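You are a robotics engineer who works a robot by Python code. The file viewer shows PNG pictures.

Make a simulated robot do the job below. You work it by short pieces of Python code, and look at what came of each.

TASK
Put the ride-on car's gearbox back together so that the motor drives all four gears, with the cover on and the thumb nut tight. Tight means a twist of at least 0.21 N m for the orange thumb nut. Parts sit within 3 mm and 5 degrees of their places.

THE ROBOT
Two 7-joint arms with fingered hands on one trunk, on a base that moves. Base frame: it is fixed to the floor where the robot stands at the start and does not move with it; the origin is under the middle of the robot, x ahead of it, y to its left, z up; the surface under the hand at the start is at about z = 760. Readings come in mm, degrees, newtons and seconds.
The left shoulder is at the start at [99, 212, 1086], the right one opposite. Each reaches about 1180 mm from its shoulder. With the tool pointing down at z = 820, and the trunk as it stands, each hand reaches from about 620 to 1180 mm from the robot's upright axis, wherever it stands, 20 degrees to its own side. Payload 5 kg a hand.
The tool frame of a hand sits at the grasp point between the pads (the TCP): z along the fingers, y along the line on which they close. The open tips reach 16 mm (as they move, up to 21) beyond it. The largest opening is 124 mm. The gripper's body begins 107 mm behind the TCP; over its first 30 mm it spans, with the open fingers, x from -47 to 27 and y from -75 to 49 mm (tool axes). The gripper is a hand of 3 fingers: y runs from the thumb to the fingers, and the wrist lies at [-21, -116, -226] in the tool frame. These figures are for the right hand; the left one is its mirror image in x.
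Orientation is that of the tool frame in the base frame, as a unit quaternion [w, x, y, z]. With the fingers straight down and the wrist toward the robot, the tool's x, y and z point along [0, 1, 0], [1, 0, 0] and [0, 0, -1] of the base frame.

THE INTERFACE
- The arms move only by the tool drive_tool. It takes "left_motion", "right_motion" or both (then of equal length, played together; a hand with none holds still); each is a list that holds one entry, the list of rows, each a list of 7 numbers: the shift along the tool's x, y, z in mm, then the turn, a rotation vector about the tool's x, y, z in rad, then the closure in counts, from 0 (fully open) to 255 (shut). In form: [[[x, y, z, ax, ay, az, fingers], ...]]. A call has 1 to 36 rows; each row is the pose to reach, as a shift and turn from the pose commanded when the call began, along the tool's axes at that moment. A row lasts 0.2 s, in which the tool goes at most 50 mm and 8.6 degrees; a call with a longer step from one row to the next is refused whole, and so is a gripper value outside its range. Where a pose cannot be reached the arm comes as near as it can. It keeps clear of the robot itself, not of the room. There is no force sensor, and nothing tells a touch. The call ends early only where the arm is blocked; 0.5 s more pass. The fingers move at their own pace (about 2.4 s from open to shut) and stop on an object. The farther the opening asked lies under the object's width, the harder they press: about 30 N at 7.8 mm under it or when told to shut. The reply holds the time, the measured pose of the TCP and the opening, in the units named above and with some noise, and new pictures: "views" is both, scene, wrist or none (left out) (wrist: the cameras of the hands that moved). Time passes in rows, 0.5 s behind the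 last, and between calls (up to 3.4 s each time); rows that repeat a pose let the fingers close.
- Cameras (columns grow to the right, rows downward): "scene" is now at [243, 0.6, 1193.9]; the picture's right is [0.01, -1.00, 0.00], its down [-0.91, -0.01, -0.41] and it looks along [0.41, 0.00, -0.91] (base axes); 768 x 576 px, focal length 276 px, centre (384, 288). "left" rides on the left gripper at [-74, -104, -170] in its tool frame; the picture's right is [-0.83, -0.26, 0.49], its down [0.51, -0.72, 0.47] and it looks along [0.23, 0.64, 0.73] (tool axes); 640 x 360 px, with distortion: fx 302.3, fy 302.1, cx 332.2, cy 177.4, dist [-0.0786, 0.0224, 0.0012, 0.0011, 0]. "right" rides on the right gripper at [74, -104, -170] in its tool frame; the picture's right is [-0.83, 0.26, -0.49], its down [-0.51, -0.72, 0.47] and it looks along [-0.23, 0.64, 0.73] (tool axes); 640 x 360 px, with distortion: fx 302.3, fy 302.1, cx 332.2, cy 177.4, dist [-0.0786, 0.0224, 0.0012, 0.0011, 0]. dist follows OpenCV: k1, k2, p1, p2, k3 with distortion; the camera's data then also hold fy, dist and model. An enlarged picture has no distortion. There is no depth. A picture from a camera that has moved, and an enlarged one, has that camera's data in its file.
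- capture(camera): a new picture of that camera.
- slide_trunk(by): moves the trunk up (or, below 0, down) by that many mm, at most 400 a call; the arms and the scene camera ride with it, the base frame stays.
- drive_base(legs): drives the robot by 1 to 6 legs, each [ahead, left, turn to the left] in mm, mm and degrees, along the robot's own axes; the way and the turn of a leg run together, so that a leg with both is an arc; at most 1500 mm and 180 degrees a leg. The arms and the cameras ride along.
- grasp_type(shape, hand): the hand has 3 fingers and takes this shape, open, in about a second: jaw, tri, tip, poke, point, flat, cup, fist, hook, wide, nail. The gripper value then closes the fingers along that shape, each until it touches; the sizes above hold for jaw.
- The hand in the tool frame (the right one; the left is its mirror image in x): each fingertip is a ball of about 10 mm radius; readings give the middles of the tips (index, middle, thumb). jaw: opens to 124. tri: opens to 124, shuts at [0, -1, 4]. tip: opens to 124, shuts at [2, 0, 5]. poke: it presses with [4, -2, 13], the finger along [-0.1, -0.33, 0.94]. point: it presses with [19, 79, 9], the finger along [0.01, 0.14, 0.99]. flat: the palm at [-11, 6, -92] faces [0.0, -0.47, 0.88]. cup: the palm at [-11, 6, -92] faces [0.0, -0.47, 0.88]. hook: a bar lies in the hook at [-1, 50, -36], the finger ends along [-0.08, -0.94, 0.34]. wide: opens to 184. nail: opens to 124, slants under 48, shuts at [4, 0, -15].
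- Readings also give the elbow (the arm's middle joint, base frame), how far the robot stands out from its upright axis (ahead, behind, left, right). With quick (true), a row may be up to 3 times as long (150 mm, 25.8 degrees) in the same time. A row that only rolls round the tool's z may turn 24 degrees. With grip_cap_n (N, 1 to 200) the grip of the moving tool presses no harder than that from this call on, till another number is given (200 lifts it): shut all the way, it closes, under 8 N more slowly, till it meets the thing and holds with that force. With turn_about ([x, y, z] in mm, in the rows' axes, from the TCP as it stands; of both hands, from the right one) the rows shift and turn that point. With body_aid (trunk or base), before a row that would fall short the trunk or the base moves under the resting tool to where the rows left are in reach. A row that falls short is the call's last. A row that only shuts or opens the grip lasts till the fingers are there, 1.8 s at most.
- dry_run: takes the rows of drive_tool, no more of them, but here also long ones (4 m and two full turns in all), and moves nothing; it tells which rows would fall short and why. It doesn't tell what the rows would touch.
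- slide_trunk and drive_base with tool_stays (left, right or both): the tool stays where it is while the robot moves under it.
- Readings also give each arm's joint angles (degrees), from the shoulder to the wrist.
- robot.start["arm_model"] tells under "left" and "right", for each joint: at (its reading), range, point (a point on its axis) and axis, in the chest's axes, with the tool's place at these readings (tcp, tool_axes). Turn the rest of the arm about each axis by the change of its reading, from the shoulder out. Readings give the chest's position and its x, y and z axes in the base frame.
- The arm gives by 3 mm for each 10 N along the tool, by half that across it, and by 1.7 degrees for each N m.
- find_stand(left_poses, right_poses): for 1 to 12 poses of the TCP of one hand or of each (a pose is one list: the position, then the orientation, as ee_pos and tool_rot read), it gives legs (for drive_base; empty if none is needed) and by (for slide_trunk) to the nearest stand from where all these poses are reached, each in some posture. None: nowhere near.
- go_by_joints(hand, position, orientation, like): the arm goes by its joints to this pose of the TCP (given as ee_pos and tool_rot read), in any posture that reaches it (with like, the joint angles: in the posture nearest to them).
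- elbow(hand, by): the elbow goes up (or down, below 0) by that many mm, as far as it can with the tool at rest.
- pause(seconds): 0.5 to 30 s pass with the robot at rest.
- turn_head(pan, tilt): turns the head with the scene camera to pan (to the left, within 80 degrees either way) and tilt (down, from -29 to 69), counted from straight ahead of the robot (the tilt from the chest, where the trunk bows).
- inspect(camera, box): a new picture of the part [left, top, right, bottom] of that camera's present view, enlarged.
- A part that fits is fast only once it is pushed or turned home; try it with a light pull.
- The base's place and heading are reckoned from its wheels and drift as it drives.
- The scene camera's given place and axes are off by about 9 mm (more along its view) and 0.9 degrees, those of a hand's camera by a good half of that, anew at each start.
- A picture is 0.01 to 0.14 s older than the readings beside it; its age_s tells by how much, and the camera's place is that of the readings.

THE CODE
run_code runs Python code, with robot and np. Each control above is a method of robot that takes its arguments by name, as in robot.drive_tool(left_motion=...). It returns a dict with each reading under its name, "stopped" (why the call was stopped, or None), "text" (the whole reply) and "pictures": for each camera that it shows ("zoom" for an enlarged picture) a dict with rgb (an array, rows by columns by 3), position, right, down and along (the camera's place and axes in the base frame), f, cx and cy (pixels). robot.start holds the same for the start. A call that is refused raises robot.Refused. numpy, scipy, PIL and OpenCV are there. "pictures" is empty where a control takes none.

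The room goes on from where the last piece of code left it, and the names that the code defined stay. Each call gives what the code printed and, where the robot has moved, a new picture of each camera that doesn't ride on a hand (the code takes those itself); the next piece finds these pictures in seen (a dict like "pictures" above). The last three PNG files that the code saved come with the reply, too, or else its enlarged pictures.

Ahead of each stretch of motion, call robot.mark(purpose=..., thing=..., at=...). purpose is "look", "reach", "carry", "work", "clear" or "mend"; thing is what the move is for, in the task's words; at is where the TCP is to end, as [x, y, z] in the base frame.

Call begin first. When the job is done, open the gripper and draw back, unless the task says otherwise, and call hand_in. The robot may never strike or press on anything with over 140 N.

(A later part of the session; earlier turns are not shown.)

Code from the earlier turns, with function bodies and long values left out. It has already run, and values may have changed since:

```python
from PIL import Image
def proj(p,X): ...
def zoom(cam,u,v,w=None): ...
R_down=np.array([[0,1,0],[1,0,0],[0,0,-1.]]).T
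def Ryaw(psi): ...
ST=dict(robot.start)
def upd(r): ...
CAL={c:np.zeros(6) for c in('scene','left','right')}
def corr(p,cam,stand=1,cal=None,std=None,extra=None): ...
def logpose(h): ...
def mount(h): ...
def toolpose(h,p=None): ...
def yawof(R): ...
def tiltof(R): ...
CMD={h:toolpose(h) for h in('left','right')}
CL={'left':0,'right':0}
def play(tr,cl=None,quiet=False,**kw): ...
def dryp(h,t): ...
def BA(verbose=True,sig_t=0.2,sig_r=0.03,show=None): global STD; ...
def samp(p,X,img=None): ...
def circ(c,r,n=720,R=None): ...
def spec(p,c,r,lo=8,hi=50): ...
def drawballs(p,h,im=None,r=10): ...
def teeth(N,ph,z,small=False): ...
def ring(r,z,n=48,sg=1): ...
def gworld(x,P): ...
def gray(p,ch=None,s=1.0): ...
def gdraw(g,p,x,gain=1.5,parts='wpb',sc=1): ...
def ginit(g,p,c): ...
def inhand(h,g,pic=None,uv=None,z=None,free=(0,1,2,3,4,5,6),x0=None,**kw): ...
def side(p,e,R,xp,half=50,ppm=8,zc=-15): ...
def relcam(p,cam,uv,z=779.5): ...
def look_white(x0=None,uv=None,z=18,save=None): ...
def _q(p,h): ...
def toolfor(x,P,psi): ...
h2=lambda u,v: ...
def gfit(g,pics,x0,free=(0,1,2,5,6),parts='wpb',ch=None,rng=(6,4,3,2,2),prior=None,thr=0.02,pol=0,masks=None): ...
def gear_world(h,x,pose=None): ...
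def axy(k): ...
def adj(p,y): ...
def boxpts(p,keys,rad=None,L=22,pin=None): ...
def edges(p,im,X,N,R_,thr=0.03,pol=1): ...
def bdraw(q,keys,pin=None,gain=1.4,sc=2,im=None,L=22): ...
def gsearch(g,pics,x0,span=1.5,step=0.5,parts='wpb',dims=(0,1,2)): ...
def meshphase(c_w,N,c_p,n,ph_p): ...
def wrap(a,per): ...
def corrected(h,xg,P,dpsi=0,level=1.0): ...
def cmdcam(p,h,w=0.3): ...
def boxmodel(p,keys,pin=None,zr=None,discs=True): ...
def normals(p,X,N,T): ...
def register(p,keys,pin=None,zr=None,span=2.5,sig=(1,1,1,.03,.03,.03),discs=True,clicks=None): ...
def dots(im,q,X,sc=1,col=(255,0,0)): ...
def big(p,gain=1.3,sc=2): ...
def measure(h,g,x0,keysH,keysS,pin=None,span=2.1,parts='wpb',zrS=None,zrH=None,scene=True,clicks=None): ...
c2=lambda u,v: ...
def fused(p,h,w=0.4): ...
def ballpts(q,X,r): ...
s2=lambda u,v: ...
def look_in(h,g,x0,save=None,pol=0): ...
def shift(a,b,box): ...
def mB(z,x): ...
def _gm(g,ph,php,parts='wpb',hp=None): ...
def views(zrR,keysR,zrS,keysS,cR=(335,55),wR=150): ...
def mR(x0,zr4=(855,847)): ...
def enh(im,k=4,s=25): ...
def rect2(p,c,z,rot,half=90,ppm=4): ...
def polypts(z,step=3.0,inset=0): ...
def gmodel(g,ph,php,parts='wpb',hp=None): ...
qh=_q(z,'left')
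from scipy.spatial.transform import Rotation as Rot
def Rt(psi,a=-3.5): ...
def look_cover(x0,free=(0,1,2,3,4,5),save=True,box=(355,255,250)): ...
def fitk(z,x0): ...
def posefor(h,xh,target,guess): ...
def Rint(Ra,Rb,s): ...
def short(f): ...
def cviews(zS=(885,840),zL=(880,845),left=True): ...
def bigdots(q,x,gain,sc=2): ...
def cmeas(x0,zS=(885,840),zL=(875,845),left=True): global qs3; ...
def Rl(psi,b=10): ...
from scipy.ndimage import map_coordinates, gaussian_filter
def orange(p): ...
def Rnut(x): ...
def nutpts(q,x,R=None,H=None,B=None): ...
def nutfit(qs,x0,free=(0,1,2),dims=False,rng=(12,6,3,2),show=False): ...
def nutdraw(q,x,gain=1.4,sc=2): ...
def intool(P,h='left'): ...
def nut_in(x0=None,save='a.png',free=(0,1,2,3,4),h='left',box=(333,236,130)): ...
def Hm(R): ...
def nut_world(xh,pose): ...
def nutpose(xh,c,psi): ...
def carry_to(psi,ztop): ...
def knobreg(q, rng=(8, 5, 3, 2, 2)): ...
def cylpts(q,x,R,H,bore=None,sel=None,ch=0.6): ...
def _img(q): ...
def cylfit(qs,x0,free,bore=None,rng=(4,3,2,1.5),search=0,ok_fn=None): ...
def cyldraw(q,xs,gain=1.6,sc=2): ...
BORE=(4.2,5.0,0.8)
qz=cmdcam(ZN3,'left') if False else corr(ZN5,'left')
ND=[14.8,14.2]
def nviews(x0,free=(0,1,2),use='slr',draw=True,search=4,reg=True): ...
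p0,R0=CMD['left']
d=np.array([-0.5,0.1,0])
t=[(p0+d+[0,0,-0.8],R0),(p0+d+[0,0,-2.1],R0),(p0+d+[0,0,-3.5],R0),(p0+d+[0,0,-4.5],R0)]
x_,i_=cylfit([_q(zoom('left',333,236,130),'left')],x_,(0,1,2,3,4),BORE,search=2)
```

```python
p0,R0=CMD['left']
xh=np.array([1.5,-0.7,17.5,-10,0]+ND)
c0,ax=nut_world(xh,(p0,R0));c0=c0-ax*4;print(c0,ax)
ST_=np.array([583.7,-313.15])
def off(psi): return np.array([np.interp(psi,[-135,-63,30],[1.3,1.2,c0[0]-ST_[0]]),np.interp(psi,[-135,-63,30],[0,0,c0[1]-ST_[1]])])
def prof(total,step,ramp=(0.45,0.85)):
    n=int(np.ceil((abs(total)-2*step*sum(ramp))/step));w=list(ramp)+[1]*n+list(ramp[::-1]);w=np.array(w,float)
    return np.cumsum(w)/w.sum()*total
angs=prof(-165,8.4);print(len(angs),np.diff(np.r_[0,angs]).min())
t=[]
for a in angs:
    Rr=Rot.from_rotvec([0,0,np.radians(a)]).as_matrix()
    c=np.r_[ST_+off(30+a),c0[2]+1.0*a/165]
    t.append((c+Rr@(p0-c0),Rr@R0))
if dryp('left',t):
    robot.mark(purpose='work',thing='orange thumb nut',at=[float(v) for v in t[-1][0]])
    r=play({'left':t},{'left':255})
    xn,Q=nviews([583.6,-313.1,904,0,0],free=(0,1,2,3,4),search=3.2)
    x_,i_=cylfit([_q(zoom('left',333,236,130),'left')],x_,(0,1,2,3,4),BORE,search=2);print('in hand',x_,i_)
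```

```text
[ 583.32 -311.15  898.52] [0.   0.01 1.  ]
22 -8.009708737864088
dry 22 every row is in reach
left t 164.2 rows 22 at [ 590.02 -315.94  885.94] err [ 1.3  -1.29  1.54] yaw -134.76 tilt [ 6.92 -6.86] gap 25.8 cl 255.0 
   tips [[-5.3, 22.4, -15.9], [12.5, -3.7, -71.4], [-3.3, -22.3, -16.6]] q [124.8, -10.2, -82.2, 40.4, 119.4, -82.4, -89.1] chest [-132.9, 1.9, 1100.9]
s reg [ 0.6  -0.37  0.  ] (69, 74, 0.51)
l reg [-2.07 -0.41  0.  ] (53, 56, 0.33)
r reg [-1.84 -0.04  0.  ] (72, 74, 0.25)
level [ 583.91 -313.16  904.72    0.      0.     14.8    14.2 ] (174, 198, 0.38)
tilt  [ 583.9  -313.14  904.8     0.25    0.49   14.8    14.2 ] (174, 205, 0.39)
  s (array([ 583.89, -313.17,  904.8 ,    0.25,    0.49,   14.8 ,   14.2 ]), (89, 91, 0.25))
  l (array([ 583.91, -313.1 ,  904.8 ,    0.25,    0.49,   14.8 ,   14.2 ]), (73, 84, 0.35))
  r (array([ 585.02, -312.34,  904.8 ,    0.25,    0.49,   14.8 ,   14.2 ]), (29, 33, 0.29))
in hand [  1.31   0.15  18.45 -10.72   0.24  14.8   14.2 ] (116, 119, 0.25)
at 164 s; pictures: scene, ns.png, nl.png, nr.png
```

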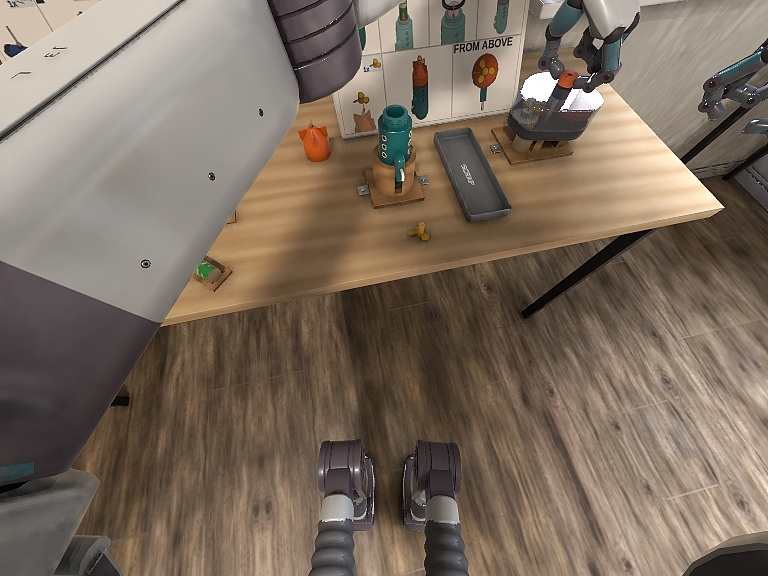

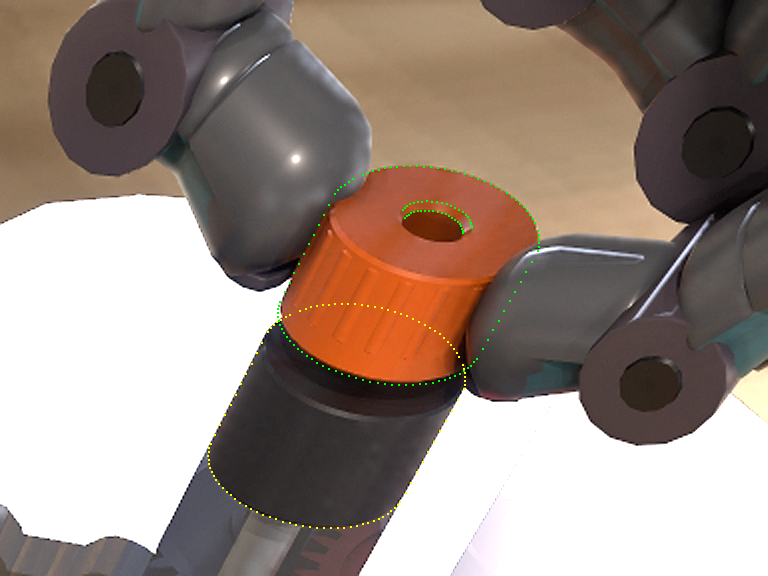

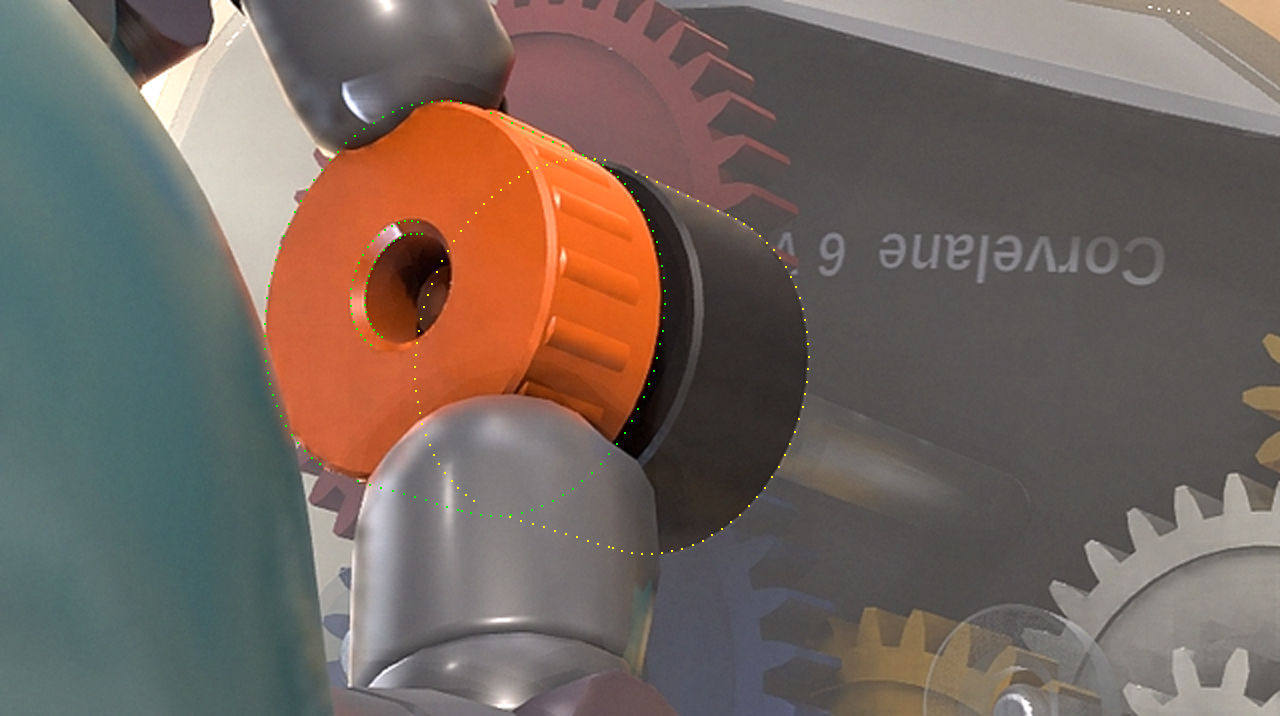

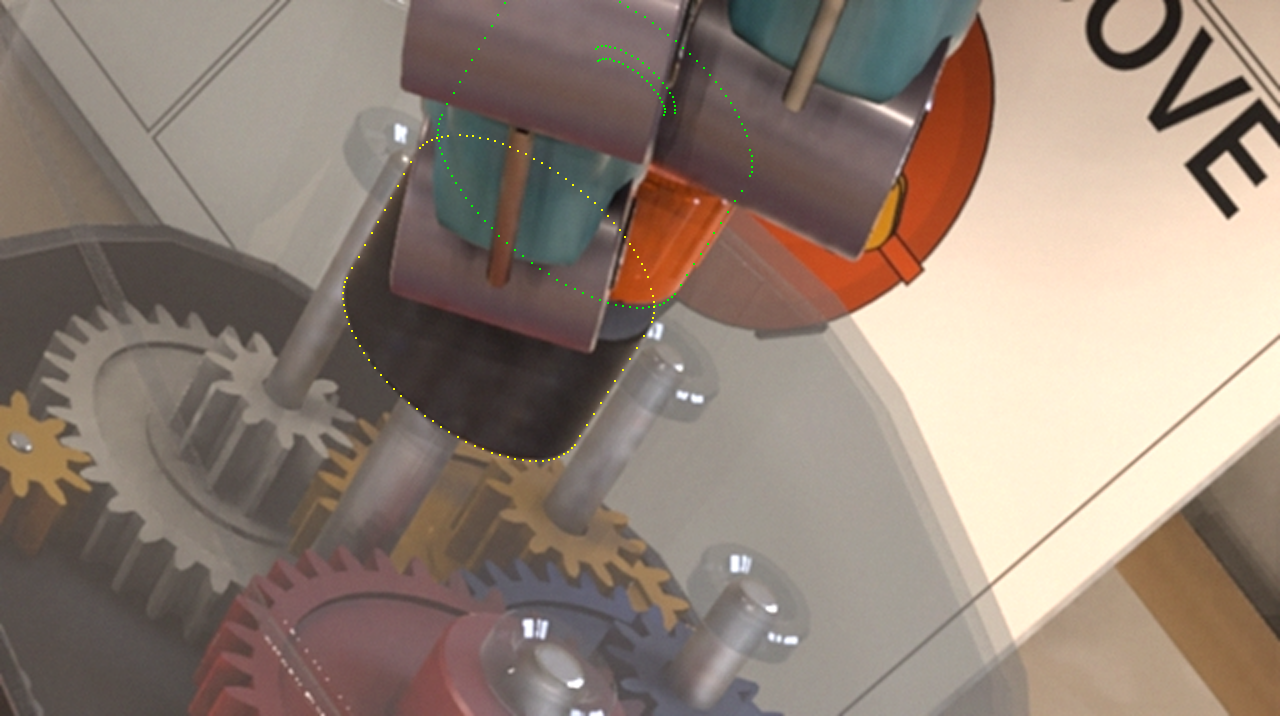

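```python
PS=np.array([584.0,-313.0,903.0])
for hi in (35,45):
    tt=[(PS+[0,0,9],Ryaw(-135))]+[(PS,Ryaw(a)) for a in np.linspace(-135,hi,10)]+[(PS,Ryaw(a)) for a in np.arange(hi,-166,-10)]
    print(hi,len(tt));dryp('left',tt)
print(short(play)[:2500])
```

```text
35 32
dry 32 left hand would fall short: row 30, 31, 32 (row 30: joint 2 at its end (1 is at the shoulder); short by 3.0 mm and 7.0 degrees; no clear posture reaches the last pose from here; it does with the base 71.0 mm ahead and -71.0 to the left and the trunk moved by -150.0; it does with the tool turned by [-15.0, -26.0, 0.0] degrees about the base axes; with body_aid the robot looks for a place from which the rows are in reach)
45 33
dry 33 left hand would fall short: row 31, 32, 33 (row 31: joint 2 at its end (1 is at the shoulder); short by 3.0 mm and 7.0 degrees; no clear posture reaches the last pose from here; it does with the base 71.0 mm ahead and -71.0 to the left and the trunk moved by -150.0; it does with the tool turned by [-15.0, -26.0, 0.0] degrees about the base axes; with body_aid the robot looks for a place from which the rows are in reach)
L:max + NULL L:<code object <genexpr> at 0x7fba313a8030, file "code17", line 41> L:tr L:values + NULL|self C: C: C: S:n S:args, cl S:cl L:tr L:items + NULL|self C: S:h, t L:t, t L:-1 B: L:n L:len + NULL L:t C: B:- B:* B:+ S:t, cl L:get + NULL|self L:h L:CL L:h B: C: S:c L:np L:isscalar + NULL|self L:c C: L:c L:n B:* L:list + NULL L:c C: L:c L:-1 B: L:n L:len + NULL L:c C: B:- B:* B:+ S:c L:zip + NULL L:t, c C: L:p L:R L:ci S:p, R S:ci L:rowto + NULL L:CMD L:h B: L:p L:R L:ci C:INTRINSIC_LIST_TO_TUPLE C: S:ci S:R S:p L:args, h L:'_motion' B:+ S: L:upd + NULL L:robot L:drive_tool L:() L:args L:kw C: C: S:r L:tr L:items + NULL|self C: S:h, t L:t L:-1 B: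 L:CMD L:h S: L:args, h L:'_motion' B:+ B: L:0 B: L:-1 B: L:6 B: L:CL L:h S: L:logpose + NULL L:h C: L:toolpose + NULL L:h C: S:e, R L:quiet L:print + NULL L:h L:'t' L:r L:'clock' B: L:'rows' L:n L:'at' L:e L:'err' L:e L:CMD L:h B: L:0 B: B:- L:'yaw %.2f' L:yawof + NULL L:R C: B:% L:'tilt' L:tiltof + NULL L:R C: L:'gap' L:r, h L:'_finger_gap' B:+ B: L:'cl' L:CL L:h B: L:'\n   tips' L:r, h L:'_fingertips' B:+ B: L:'q' L:r, h L:'_joint angles' B:+ B: L:'chest' L:r L:'chest position' B: C: L:r L:'stopped' B: L:print + NULL L:'STOPPED' L:r L:'stopped' B: C: L:print + NULL L:r L:'text' B: C: L:r R: S:ci S:R S:p
at 164 s; pictures: scene
```

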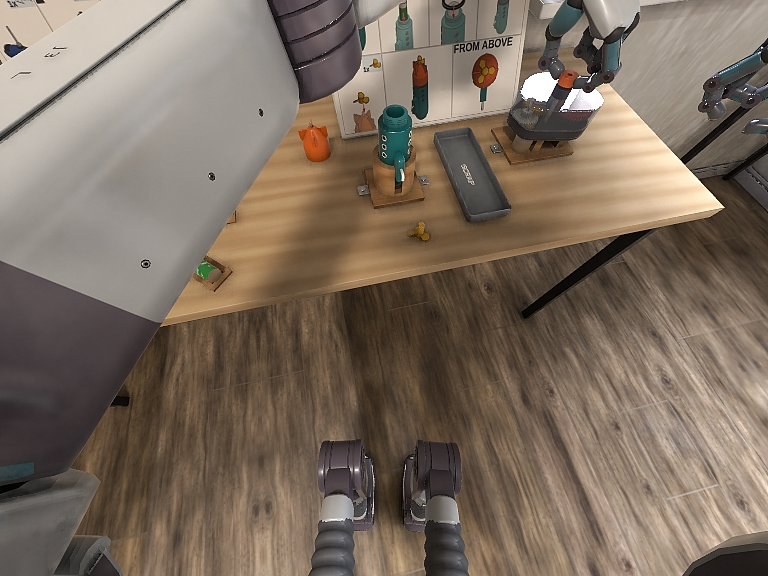

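```python
p0,R0=CMD['left']
PS=np.array([584.0,-313.0,903.0])
R1=Ryaw(-125)
t=[(p0,R0),(p0+[0,0,3],R0)]+[(p0+[0,0,3]+(PS-p0-[0,0,3])*np.array([s,s,z_]),Rint(R0,R1,s)) for s,z_ in ((.25,.35),(.6,.75),(.9,.95),(1,1))]
robot.mark(purpose='work',thing='orange thumb nut',at=[float(v) for v in PS])
r=play({'left':t},{'left':[165,155,145,135,125,120]})
r=robot.grasp_type(shape='tri',hand='left');upd(r);CL['left']=0
print(r['stopped'],ST['left_shape'],ST['left_finger_gap'],ST['left_ee_pos'])
angs=-125+prof(160,21)
n=len(angs);print(n)
t=[(PS,Ryaw(a)) for a in angs]
r=play({'left':t},{'left':[160*min(1,(i+1)/(n-1)) for i in range(n)]})
xn,Q=nviews([583.8,-313.1,904.8,0,0],free=(0,1,2,3,4),search=2)
x_,i_=cylfit([_q(zoom('left',345,245,130),'left')],[0,0,1.8,0,0]+ND,(0,1,2),BORE,search=3);print('in hand',x_,i_)
```

```text
left t 167.0 rows 6 at [ 584.87 -312.11  902.99] err [ 0.87  0.89 -0.01] yaw -125.08 tilt [-0.03  0.19] gap 64.9 cl 120.0 
   tips [[0.5, 42.0, -1.0], [13.2, -3.9, -56.9], [0.1, -42.1, -1.8]] q [126.6, -13.9, -82.5, 33.0, 120.1, -86.9, -78.0] chest [-131.4, 0.7, 1100.2]
None tri 115.4 [583.4, -312.5, 903.4]
10
left t 170.8 rows 10 at [ 582.79 -312.14  902.21] err [-1.21  0.86 -0.79] yaw 34.84 tilt [0.01 0.04] gap 44.7 cl 160.0 
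   tips [[-12.2, 30.4, 4.7], [12.3, 33.8, 5.1], [0.3, -32.6, 4.7]] q [133.7, -14.5, -94.3, 62.3, 64.3, -100.8, 108.3] chest [-131.6, 1.4, 1095.2]
s reg [ 0.37 -0.18  0.  ] (71, 74, 0.48)
l reg [-0.85 -0.71  0.  ] (56, 66, 0.35)
r reg [-0.8  0.2  0. ] (55, 57, 0.3)
level [ 583.59 -312.91  904.88    0.      0.     14.8    14.2 ] (207, 260, 0.58)
tilt  [ 584.   -312.85  904.92   -0.24    1.35   14.8    14.2 ] (235, 286, 0.44)
  s (array([ 583.81, -312.95,  904.92,   -0.24,    1.35,   14.8 ,   14.2 ]), (99, 124, 0.54))
  l (array([ 584.01, -312.84,  904.92,   -0.24,    1.35,   14.8 ,   14.2 ]), (107, 123, 0.28))
  r (array([ 584.24, -312.83,  904.92,   -0.24,    1.35,   14.8 ,   14.2 ]), (49, 53, 0.36))
in hand [ 1.14  0.13  1.8   0.    0.   14.8  14.2 ] (105, 125, 0.39)
at 171 s; pictures: scene, ns.png, nl.png, nr.png
```

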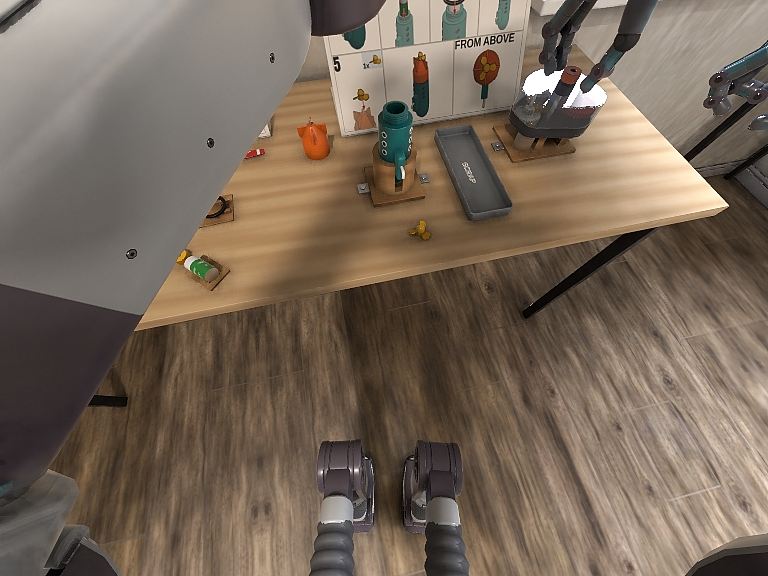

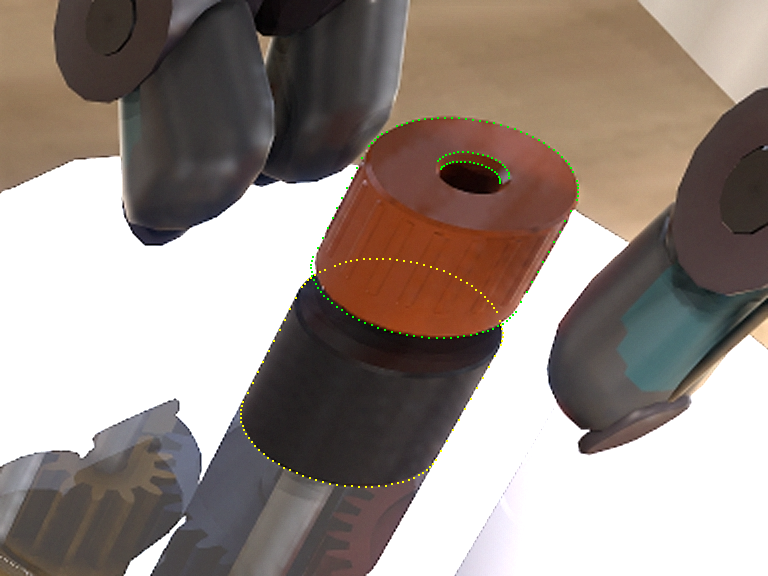

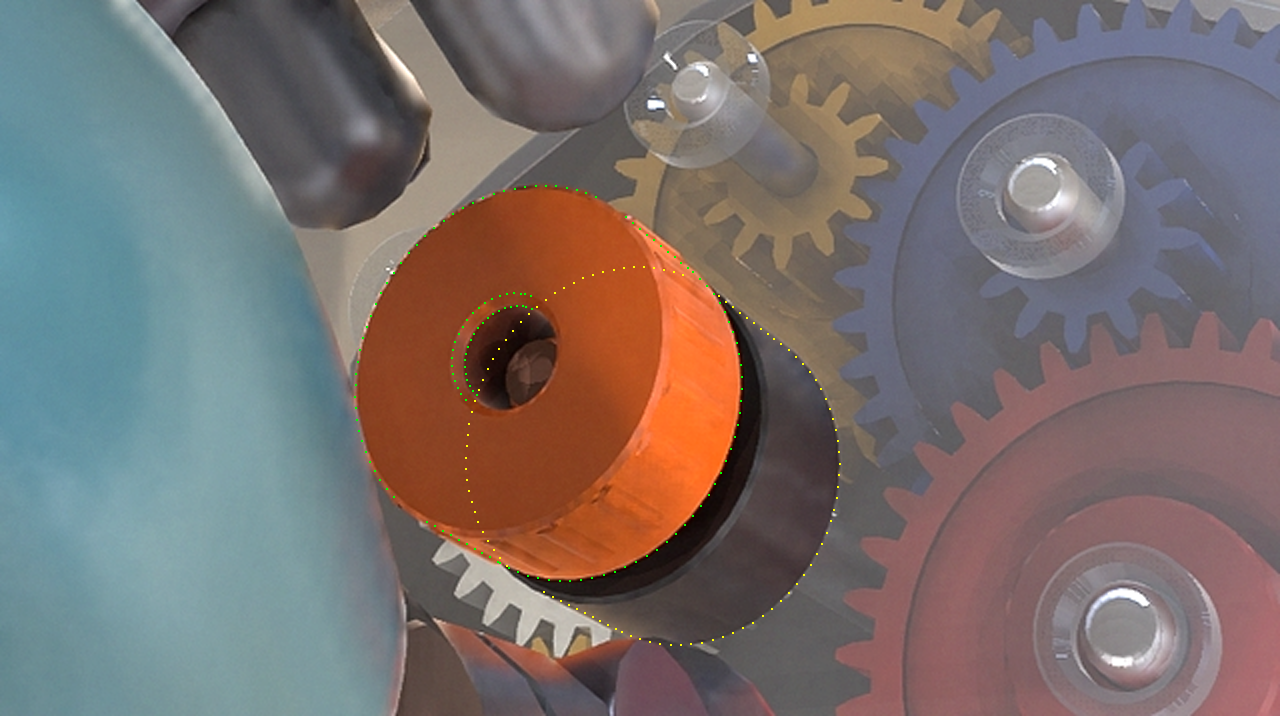

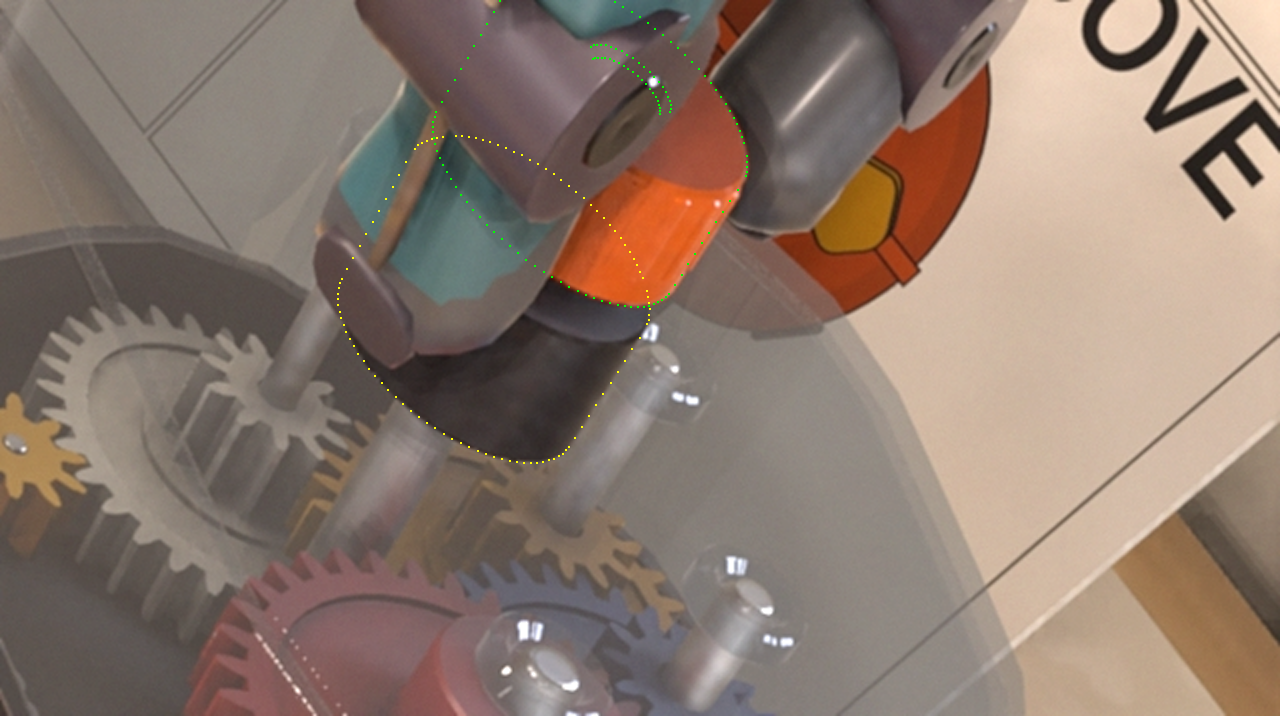

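```python
def unwrap_side(q,x,half=62,R=15.0,z0=1.0,z1=11.0):
    M=Rnut(x);c=np.array(x[:3]);v=M.T@(q['position']-c);a0=np.degrees(np.arctan2(v[1],v[0]))
    A=np.round(a0)+np.arange(-half,half+.01,0.5);Z=np.arange(z0,z1,0.15)
    AA,ZZ=np.meshgrid(np.radians(A),Z)
    P=c+(M@np.array([R*np.cos(AA).ravel(),R*np.sin(AA).ravel(),-ZZ.ravel()])).T
    uv=proj(q,P)
    I=np.stack([map_coordinates(q['rgb'][...,k].astype(float),[uv[:,1],uv[:,0]],order=1,mode='nearest') for k in range(3)],-1).reshape(len(Z),len(A),3)
    return A,I
def ribspec(A,I,Ns):
    o=(I[...,0]-I[...,1])/(I[...,0]+I[...,1]+6);m=(o>0.22).mean(0)>0.95
    g=np.log(I[...,0]+I[...,1]+10).mean(0);w=gaussian_filter(m.astype(float),4)*m
    hp=g-gaussian_filter(g*m,14)/np.maximum(gaussian_filter(m*1.0,14),1e-3);hp=hp*w
    return [np.sum(hp*np.exp(-1j*N*np.radians(A)))/max(w.sum(),1) for N in Ns]
xz=cylfit([qz],[393,456.9,773,0,0]+ND,(0,1),BORE,search=2)[0]
A,I=unwrap_side(qz,xz);Ns=np.arange(12,30);print(dict(zip(Ns,np.round(np.abs(ribspec(A,I,Ns)),4))))
ims=[I]
for k in 'sl':
    A2,I2=unwrap_side(Q[k],xn);ims.append(I2);print(k,A2[0],A2[-1],np.round(np.abs(ribspec(A2,I2,Ns)),4))
def strip(ims):
    out=[]
    for I in ims:
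        g=np.log(I[...,0]+I[...,1]+10);g=g-gaussian_filter(g,(3,14));out.append(np.clip(128+900*g,0,255));out.append(np.zeros((3,I.shape[1])))
    im=np.vstack(out).astype(np.uint8);return Image.fromarray(im).resize((im.shape[1]*4,im.shape[0]*2))
strip(ims).save('a.png')
```

```text
{np.int64(12): np.float64(0.0072), np.int64(13): np.float64(0.0051), np.int64(14): np.float64(0.0061), np.int64(15): np.float64(0.0093), np.int64(16): np.float64(0.0113), np.int64(17): np.float64(0.0114), np.int64(18): np.float64(0.0103), np.int64(19): np.float64(0.009), np.int64(20): np.float64(0.008), np.int64(21): np.float64(0.0065), np.int64(22): np.float64(0.0045), np.int64(23): np.float64(0.0026), np.int64(24): np.float64(0.002), np.int64(25): np.float64(0.0027), np.int64(26): np.float64(0.0033), np.int64(27): np.float64(0.0035), np.int64(28): np.float64(0.0037), np.int64(29): np.float64(0.0045)}
s 88.0 212.0 [0.   0.   0.   0.   0.   0.   0.   0.01 0.01 0.   0.   0.   0.   0.   0.   0.   0.   0.  ]
l -173.0 -49.0 [0.   0.   0.   0.   0.   0.   0.   0.   0.   0.01 0.01 0.01 0.   0.   0.   0.   0.   0.  ]
at 171 s; pictures: a.png
```

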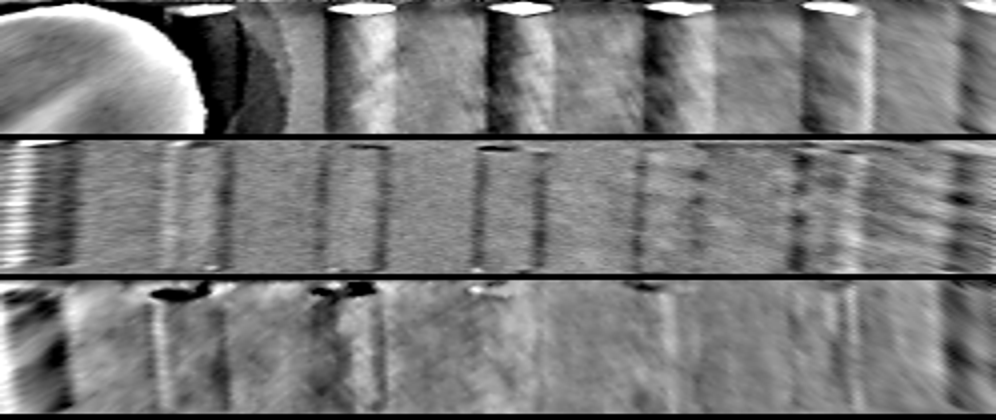

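```python
PH=11.5
def ribshow(Q,x,ph,name='rib.png'):
    ims=[];ticks=[]
    for k in Q:
        if k=='r': continue
        A,I=unwrap_side(Q[k],x,z0=0.3);ims.append(I);ticks.append(A)
    im=np.array(strip(ims).convert('RGB'));hh=im.shape[0]//len(ims)
    for j,A in enumerate(ticks):
        for a in np.arange(ph-720,ph+720,20):
            if A[0]<a<A[-1]:
                u=int((a-A[0])*8+2);im[j*hh+hh-30:j*hh+hh-6,u-1:u+1]=(255,0,0)
    Image.fromarray(im).save(name)
def stroke(a0,a1,cap,step=15):
    P=CMD['left'][0]
    angs=a0+prof(a1-a0,step)
    t=[(P,Ryaw(a0))]*2+[(P,Ryaw(a)) for a in angs]
    return play({'left':t},{'left':255},grip_cap_n=cap)
robot.mark(purpose='work',thing='orange thumb nut',at=[float(v) for v in PS])
r=stroke(35,-130,15)
xn,Q=nviews([583.8,-313.1,904.3,0,0],free=(0,1,2),search=2,use='sl')
x_,i_=cylfit([_q(zoom('left',345,245,130),'left')],[0,0,1.8,0,0]+ND,(0,1,2),BORE,search=3);print('in hand',x_,i_)
ribshow(Q,xn,PH-165)
```

```text
left t 175.1 rows 15 at [ 585.07 -311.67  900.84] err [ 1.07  1.33 -2.16] yaw -130.20 tilt [-0.19 -0.26] gap 19.3 cl 255.0 
   tips [[-11.5, 18.6, 5.3], [13.3, 18.3, 4.4], [0.6, -21.3, 4.1]] q [127.1, -16.7, -80.4, 27.3, 119.3, -91.7, -84.4] chest [-130.4, 0.7, 1093.7]
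s reg [0.01 0.16 0.  ] (53, 61, 0.42)
l reg [0.67 1.29 0.  ] (44, 54, 0.26)
level [ 583.73 -313.63  904.19    0.      0.     14.8    14.2 ] (134, 167, 0.54)
  s (array([ 583.85, -313.29,  904.19,    0.  ,    0.  ,   14.8 ,   14.2 ]), (84, 90, 0.26))
  l (array([ 583.7 , -313.69,  904.19,    0.  ,    0.  ,   14.8 ,   14.2 ]), (89, 99, 0.3))
in hand [ 1.59  0.62  1.72  0.    0.   14.8  14.2 ] (83, 93, 0.25)
at 175 s; pictures: scene, ns.png, nl.png, rib.png
```

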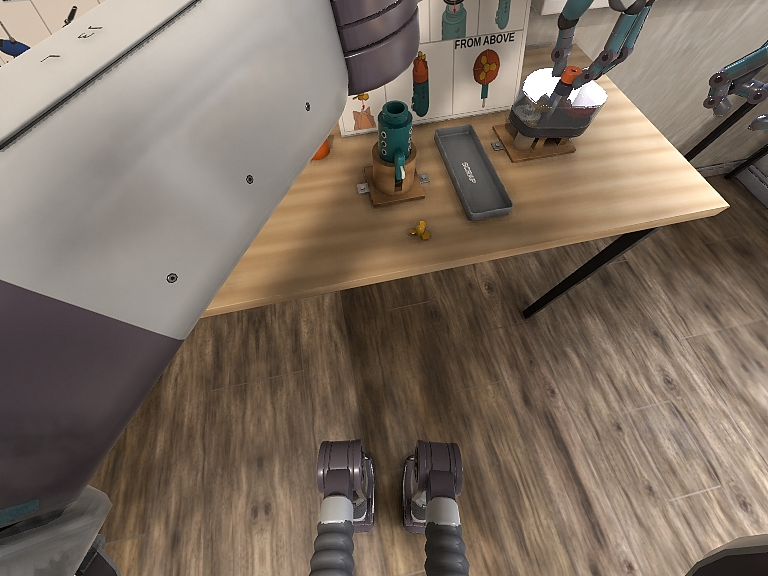

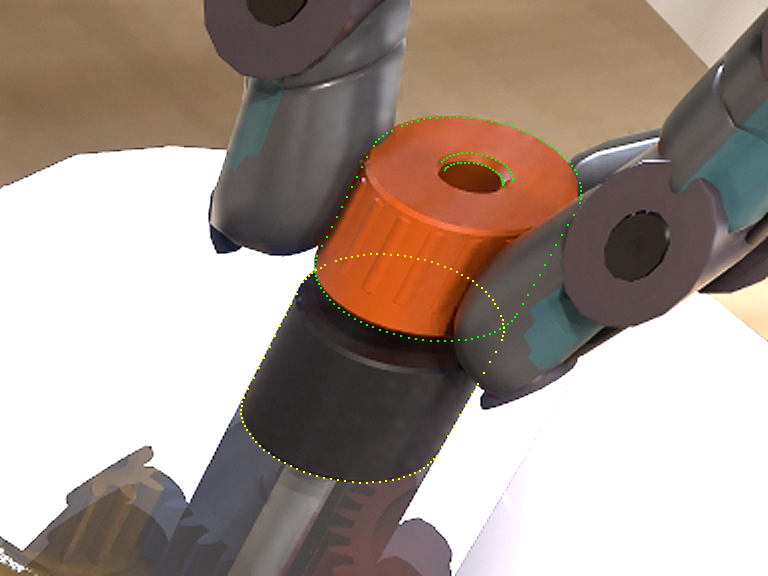

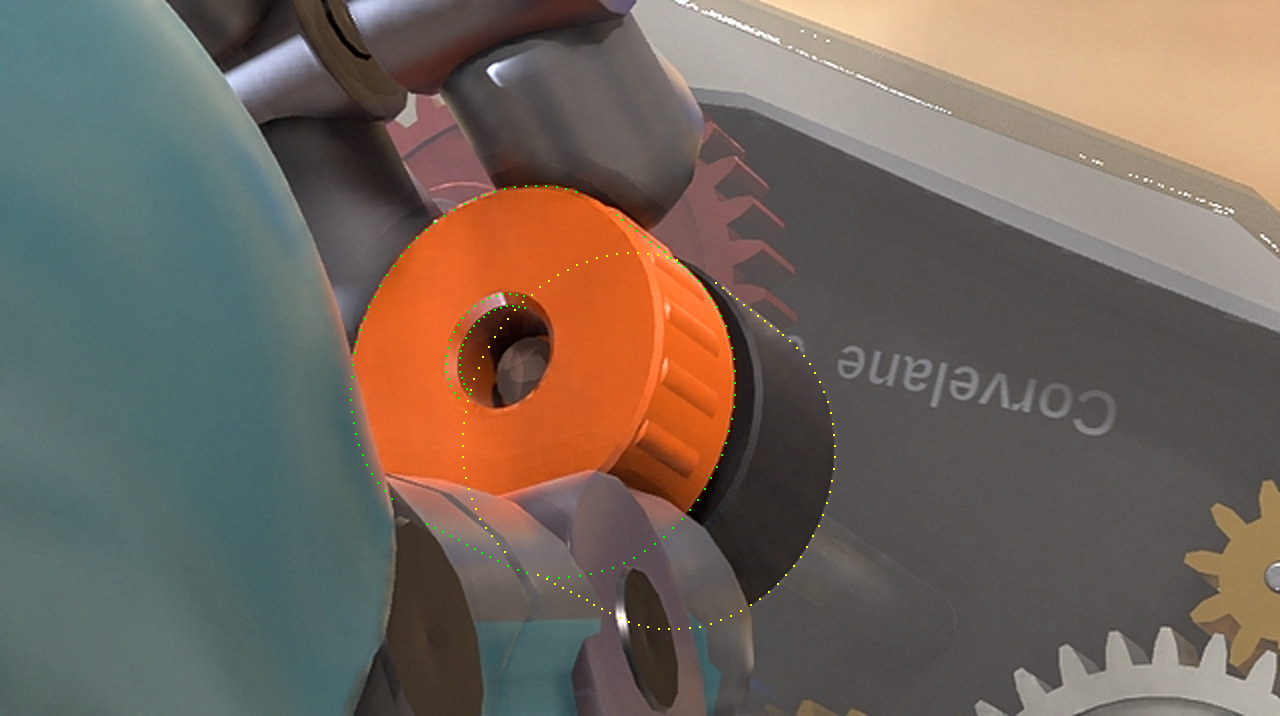

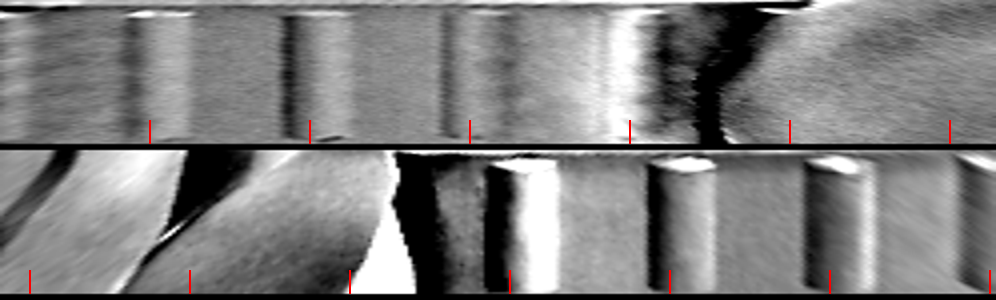

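```python
PH=(PH-165+1.2)%20
def cycle(a_hi,a_lo,cap,dz=-0.6,step=15,dxy=(0,0)):
    P,R=CMD['left'];a0=yawof(R);P2=P+[dxy[0],dxy[1],dz]
    back=a0+8+prof(a_hi-a0-8,22,ramp=(0.75,))
    back=np.r_[a0+8,a0+8+(back[:-1]-a0-8),a_hi-7,a_hi] if False else None
    n=int(np.ceil((a_hi-a0-16)/22));back=np.r_[a0+8,np.linspace(a0+8,a_hi-8,n+1)[1:],a_hi]
    fw=a_hi+prof(a_lo-a_hi,step)
    t=[(P,R)]+[(P2,Ryaw(a)) for a in back]+[(P2,Ryaw(a_hi))]*2+[(P2,Ryaw(a)) for a in fw]
    cl=[164]+[164]*(len(back)-1)+[172]+[255]*(2+len(fw))
    robot.mark(purpose='work',thing='orange thumb nut',at=[float(v) for v in P2])
    return play({'left':t},{'left':cl},grip_cap_n=cap)
def check(zg,ph):
    global xn,Q
    xn,Q=nviews([583.8,-313.2,zg,0,0],free=(0,1,2),search=1.6,use='sl')
    x_,i_=cylfit([_q(zoom('left',345,245,130),'left')],[1.2,0.3,1.8,0,0]+ND,(0,1,2),BORE,search=2.4);print('in hand',x_,i_)
    ribshow(Q,xn,ph)
r=cycle(35,-130,15)
check(903.6,PH-165)
```

```text
left t 183.3 rows 25 at [ 585.13 -314.02  902.18] err [ 1.13 -1.02 -0.22] yaw -130.17 tilt [ 0.02 -0.08] gap 19.3 cl 255.0 
   tips [[-11.5, 17.6, 5.0], [12.7, 16.6, 4.3], [-0.2, -23.3, 3.9]] q [126.6, -17.2, -78.5, 26.8, 117.0, -92.2, -84.2] chest [-131.7, 2.3, 1094.3]
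s reg [-0.07  0.38  0.  ] (46, 60, 0.44)
l reg [-0.69  0.63  0.  ] (41, 48, 0.27)
level [ 583.77 -313.49  903.67    0.      0.     14.8    14.2 ] (154, 179, 0.49)
  s (array([ 583.91, -313.31,  903.67,    0.  ,    0.  ,   14.8 ,   14.2 ]), (80, 83, 0.25))
  l (array([ 583.7 , -313.58,  903.67,    0.  ,    0.  ,   14.8 ,   14.2 ]), (88, 95, 0.31))
in hand [ 0.26  0.59  1.45  0.    0.   14.8  14.2 ] (91, 102, 0.31)
at 183 s; pictures: scene, ns.png, nl.png, rib.png
```

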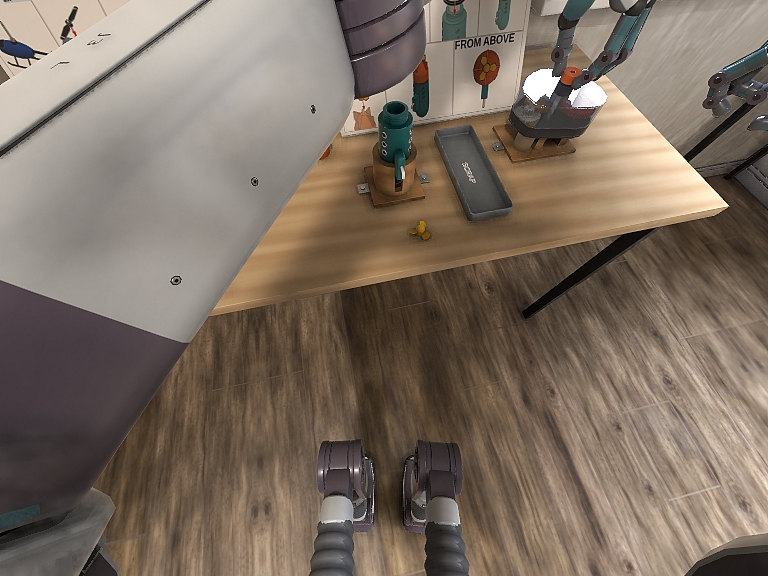

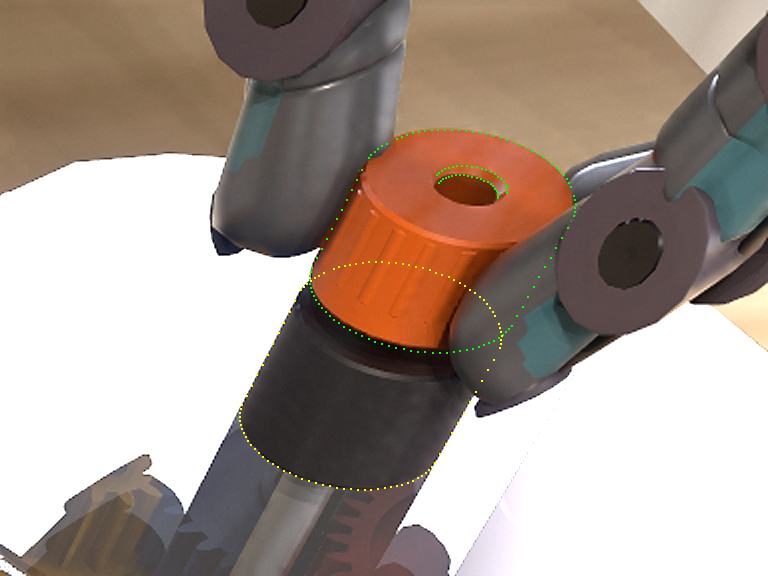

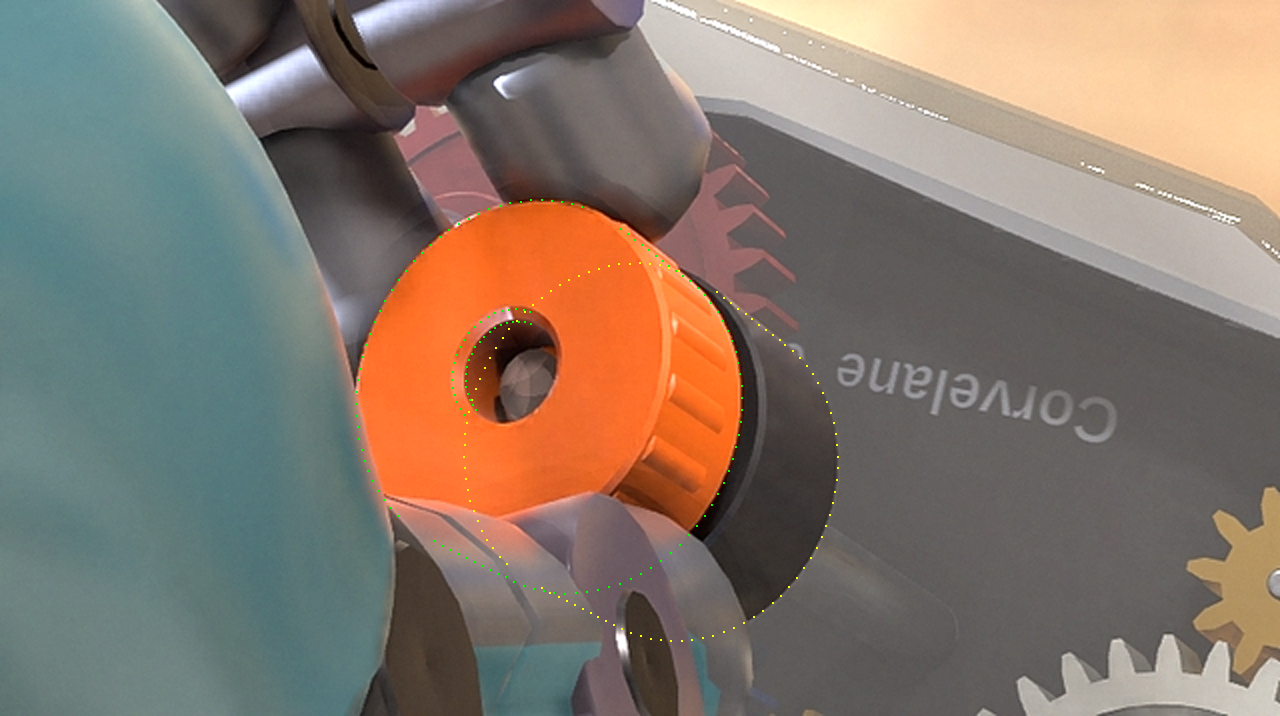

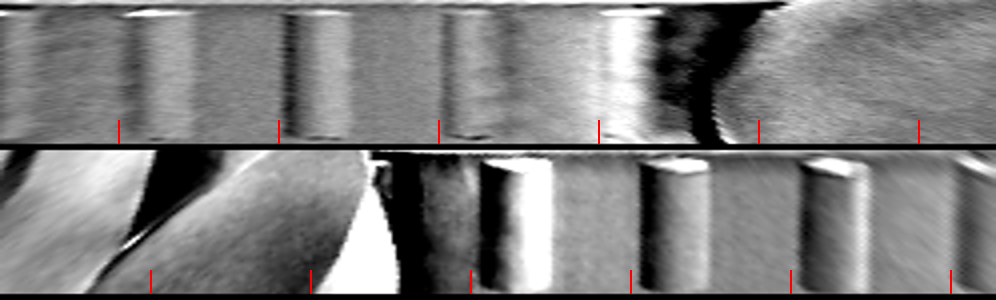

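```python
PH=7.7
LOG=[904.8,904.19,903.67]
for k in range(3):
    r=cycle(35,-130,15,dz=-0.57)
    if r['stopped']: break
    check(LOG[-1]-0.55,PH);LOG.append(round(float(xn[2]),2))
    Image.open('rib.png').save('rib%d.png'%k)
    if LOG[-2]-LOG[-1]<0.3: break
print(LOG)
im=np.vstack([np.array(Image.open('rib%d.png'%j)) for j in range(k+1)]);Image.fromarray(im).save('rib.png')
Image.open('ns.png').save('ns2.png');Image.open('nl.png').save('nl2.png');Image.fromarray(im).save('ribs.png')
```

```text
Traceback (most recent call last):
  File "code141", line 11, in cycle
    return play({'left':t},{'left':cl},grip_cap_n=cap)
  File "code17", line 47, in play
    CMD[h]=t[-1];CL[h]=args[h+'_motion'][0][-1][6];logpose(h);e,R=toolpose(h)
                                                                  ~~~~~~~~^^^
  File "code17", line 19, in toolpose
    t,Q,_=mount(h);R=camR(p)@Q.T;return np.array(p['position'])-R@t,R
          ~~~~~^^^
  File "code17", line 11, in mount
    for hh,e,R,c,Rc in LOG:
        ^^^^^^^^^^^
TypeError: cannot unpack non-iterable float object
at 191 s; pictures: scene
```

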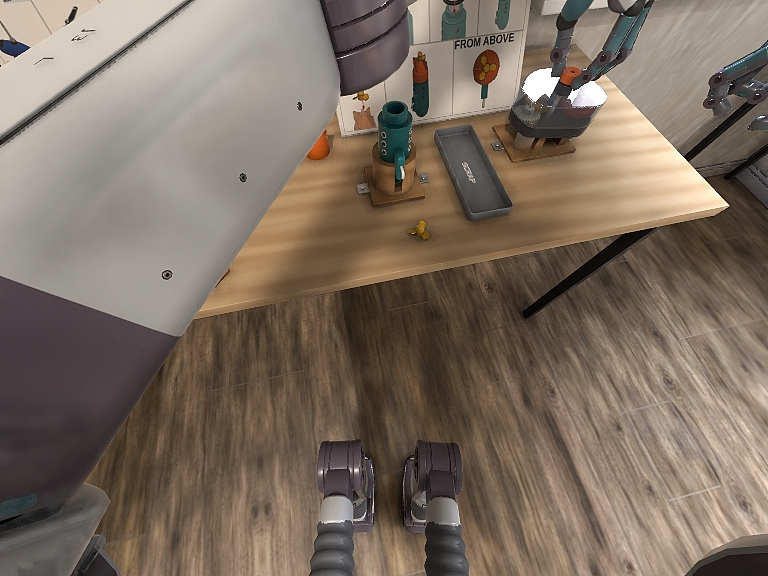

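```python
for f in (mount,logpose,toolpose,_q,cmdcam,corr): print(f.__name__,':',short(f)[:1800],'\n')
print(LOG[3:])
```

```text
mount : L:np L:diag + NULL|self L:(-1, 1, 1) C: S:M S:ts S:Rs L:LOG S:hh, e S:R, c S:Rc L:R L:T L:c, e B:- B:@ S:t, R L:T L:Rc B:@ S:Q L:hh, h C:bool(!=) L:M, t B:@ S:t, M L:Q B:@ L:M B:@ S:Q L:ts L:append + NULL|self L:t C: L:Rs L:append + NULL|self L:Q C: L:np L:mean + NULL|self L:ts L:0 C: L:Rot L:from_matrix + NULL|self L:np L:array + NULL|self L:Rs C: C: L:mean + NULL|self C: L:as_matrix + NULL|self C: L:np L:std + NULL|self L:ts L:0 C: R: 

logpose : L:robot L:capture + NULL|self L:h L:('camera',) C: L:'pictures' B: L:h B: S:p L:cur + NULL L:h C: S:e, R L:LOG L:append + NULL|self L:h, e L:R L:np L:array + NULL|self L:p L:'position' B: C: L:camR + NULL L:p C: C: L:p R: 

toolpose : L:p L:robot L:capture + NULL|self L:h L:('camera',) C: L:'pictures' B: L:h B: S:p L:mount + NULL L:h C: S:t, Q S:_ L:camR + NULL L:p C: L:Q L:T B:@ S:R L:np L:array + NULL|self L:p L:'position' B: C: L:R, t B:@ B:- L:R R: 

_q : L:mount + NULL L:h C: S:t, Q S:_ L:dict + NULL L:p C: S:q L:R_down L:Q B:@ S:Rc, q L:update + NULL|self L:R_down L:t B:@ L:Rc L:None L:None L:0 B: L:Rc L:None L:None L:1 B: L:Rc L:None L:None L:2 B: L:('position', 'right', 'down', 'along') C: L:corr + NULL L:q, h C: R: 

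cmdcam : L:mount + NULL L:h C: S:t, Q S:_ L:CMD L:h B: S:e, R L:dict + NULL L:p C: S:q, R L:Q B:@ S:Rc L:q L:update + NULL|self L:1 L:w B:- L:e, R L:t B:@ B:+ B:* L:w L:np L:array + NULL|self L:p L:'position' B: C: B:* B:+ L:('position',) C: L:corr + NULL L:q, h C: R: 

corr : L:cal L:CAL L:cam B: L:cal S:cal, std L:STD L:std S:std L:extra L:cal, extra B:+ S:cal L:np L:array + NULL|self L:p L:'right' B: L:p L:'down' B: L:p L:'along' B: C: L:T S:R L:np L:linalg L:svd + NULL|self L:R C: S:U, _ S:Vt, U L:Vt B:@ S:R L:np L:array + NULL|self L:p L:'position' B: C: L:R, cal L:None L:3 B: B:@ B:+ S:o, R L:Rot L:from_rotvec + NULL|self L:np L:radians + NULL|self L:cal L:3 L:None B: C: C: L:as_matrix + NULL|self C: B:@ S:R L:stand L:0 C:bool(==) L:Rz + NULL L:std L:2 B: C: L:o B:@ L:std L:0 B: L:std L:1 B: L:0 B:+ S:o L:Rz + NULL L:std L:2 B: C: L:R B:@ S:R L:dict + NULL L:p C: S:q, q L:update + NULL|self L:o, R L:None L:None L:0 B: L:R L:None L:None L:1 B: L:R L:None L:None L:2 B: L:('position', 'right', 'down', 'along') C: L:q R: 

[('left', array([ 584. , -312.8,  901.1]), array([[ 0.77, -0.64,  0.  ],
       [-0.64, -0.77, -0.01],
       [ 0.01,  0.01, -1.  ]]), array([ 594.1, -184.8, 1070.5]), array([[-0.47,  0.85, -0.23],
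       [ 0.73,  0.22, -0.65],
       [-0.5 , -0.47, -0.73]]))]
at 191 s; pictures: none, as the robot has not moved
```

```python
cal=np.array(CAL['left']);Rc_=np.array([qh['right'],qh['down'],qh['along']]).T
R_=Rc_@Rot.from_rotvec(np.radians(cal[3:6])).as_matrix().T;pos_=qh['position']-R_@cal[:3]
t_=R_down.T@pos_;Q_=R_down.T@R_
print(t_,Q_.T)
LOG=[('left',np.zeros(3),np.eye(3),t_,Q_)]*100
chk=_q(zoom('left',345,245,130),'left');print(chk['position']-qh['position'],chk['along']-qh['along'])
print(CMD['left'][0],yawof(CMD['left'][1]),CL,ST['left_ee_pos'],ST['left_finger_gap'],ST['left_joint angles'],ST['stopped'])
ZH=[904.8,904.19,903.67]
check(903.1,PH);ZH.append(round(float(xn[2]),2));print(ZH)
```

```text
[ -74.07 -103.6  -171.  ] [[-0.83 -0.26  0.49]
 [ 0.51 -0.72  0.47]
 [ 0.23  0.64  0.73]]
[ 0. -0.  0.] [-0. -0. -0.]
[ 584.   -313.    901.83] -130.0 {'left': 255.0, 'right': 190.0} [584.0, -312.8, 901.1] 19.5 [126.9, -16.2, -80.2, 28.5, 118.9, -91.1, -83.8] None
s reg [0.04 0.03 0.  ] (49, 58, 0.4)
l reg [-0.82  1.91  0.  ] (41, 46, 0.41)
level [ 583.86 -313.63  903.03    0.      0.     14.8    14.2 ] (131, 165, 0.52)
  s (array([ 584.  , -313.33,  903.03,    0.  ,    0.  ,   14.8 ,   14.2 ]), (80, 86, 0.27))
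  l (array([ 583.8 , -313.72,  903.03,    0.  ,    0.  ,   14.8 ,   14.2 ]), (83, 91, 0.28))
in hand [ 1.22  1.16  0.62  0.    0.   14.8  14.2 ] (83, 87, 0.37)
[904.8, 904.19, 903.67, 903.03]
at 191 s; pictures: ns.png, nl.png, rib.png
```

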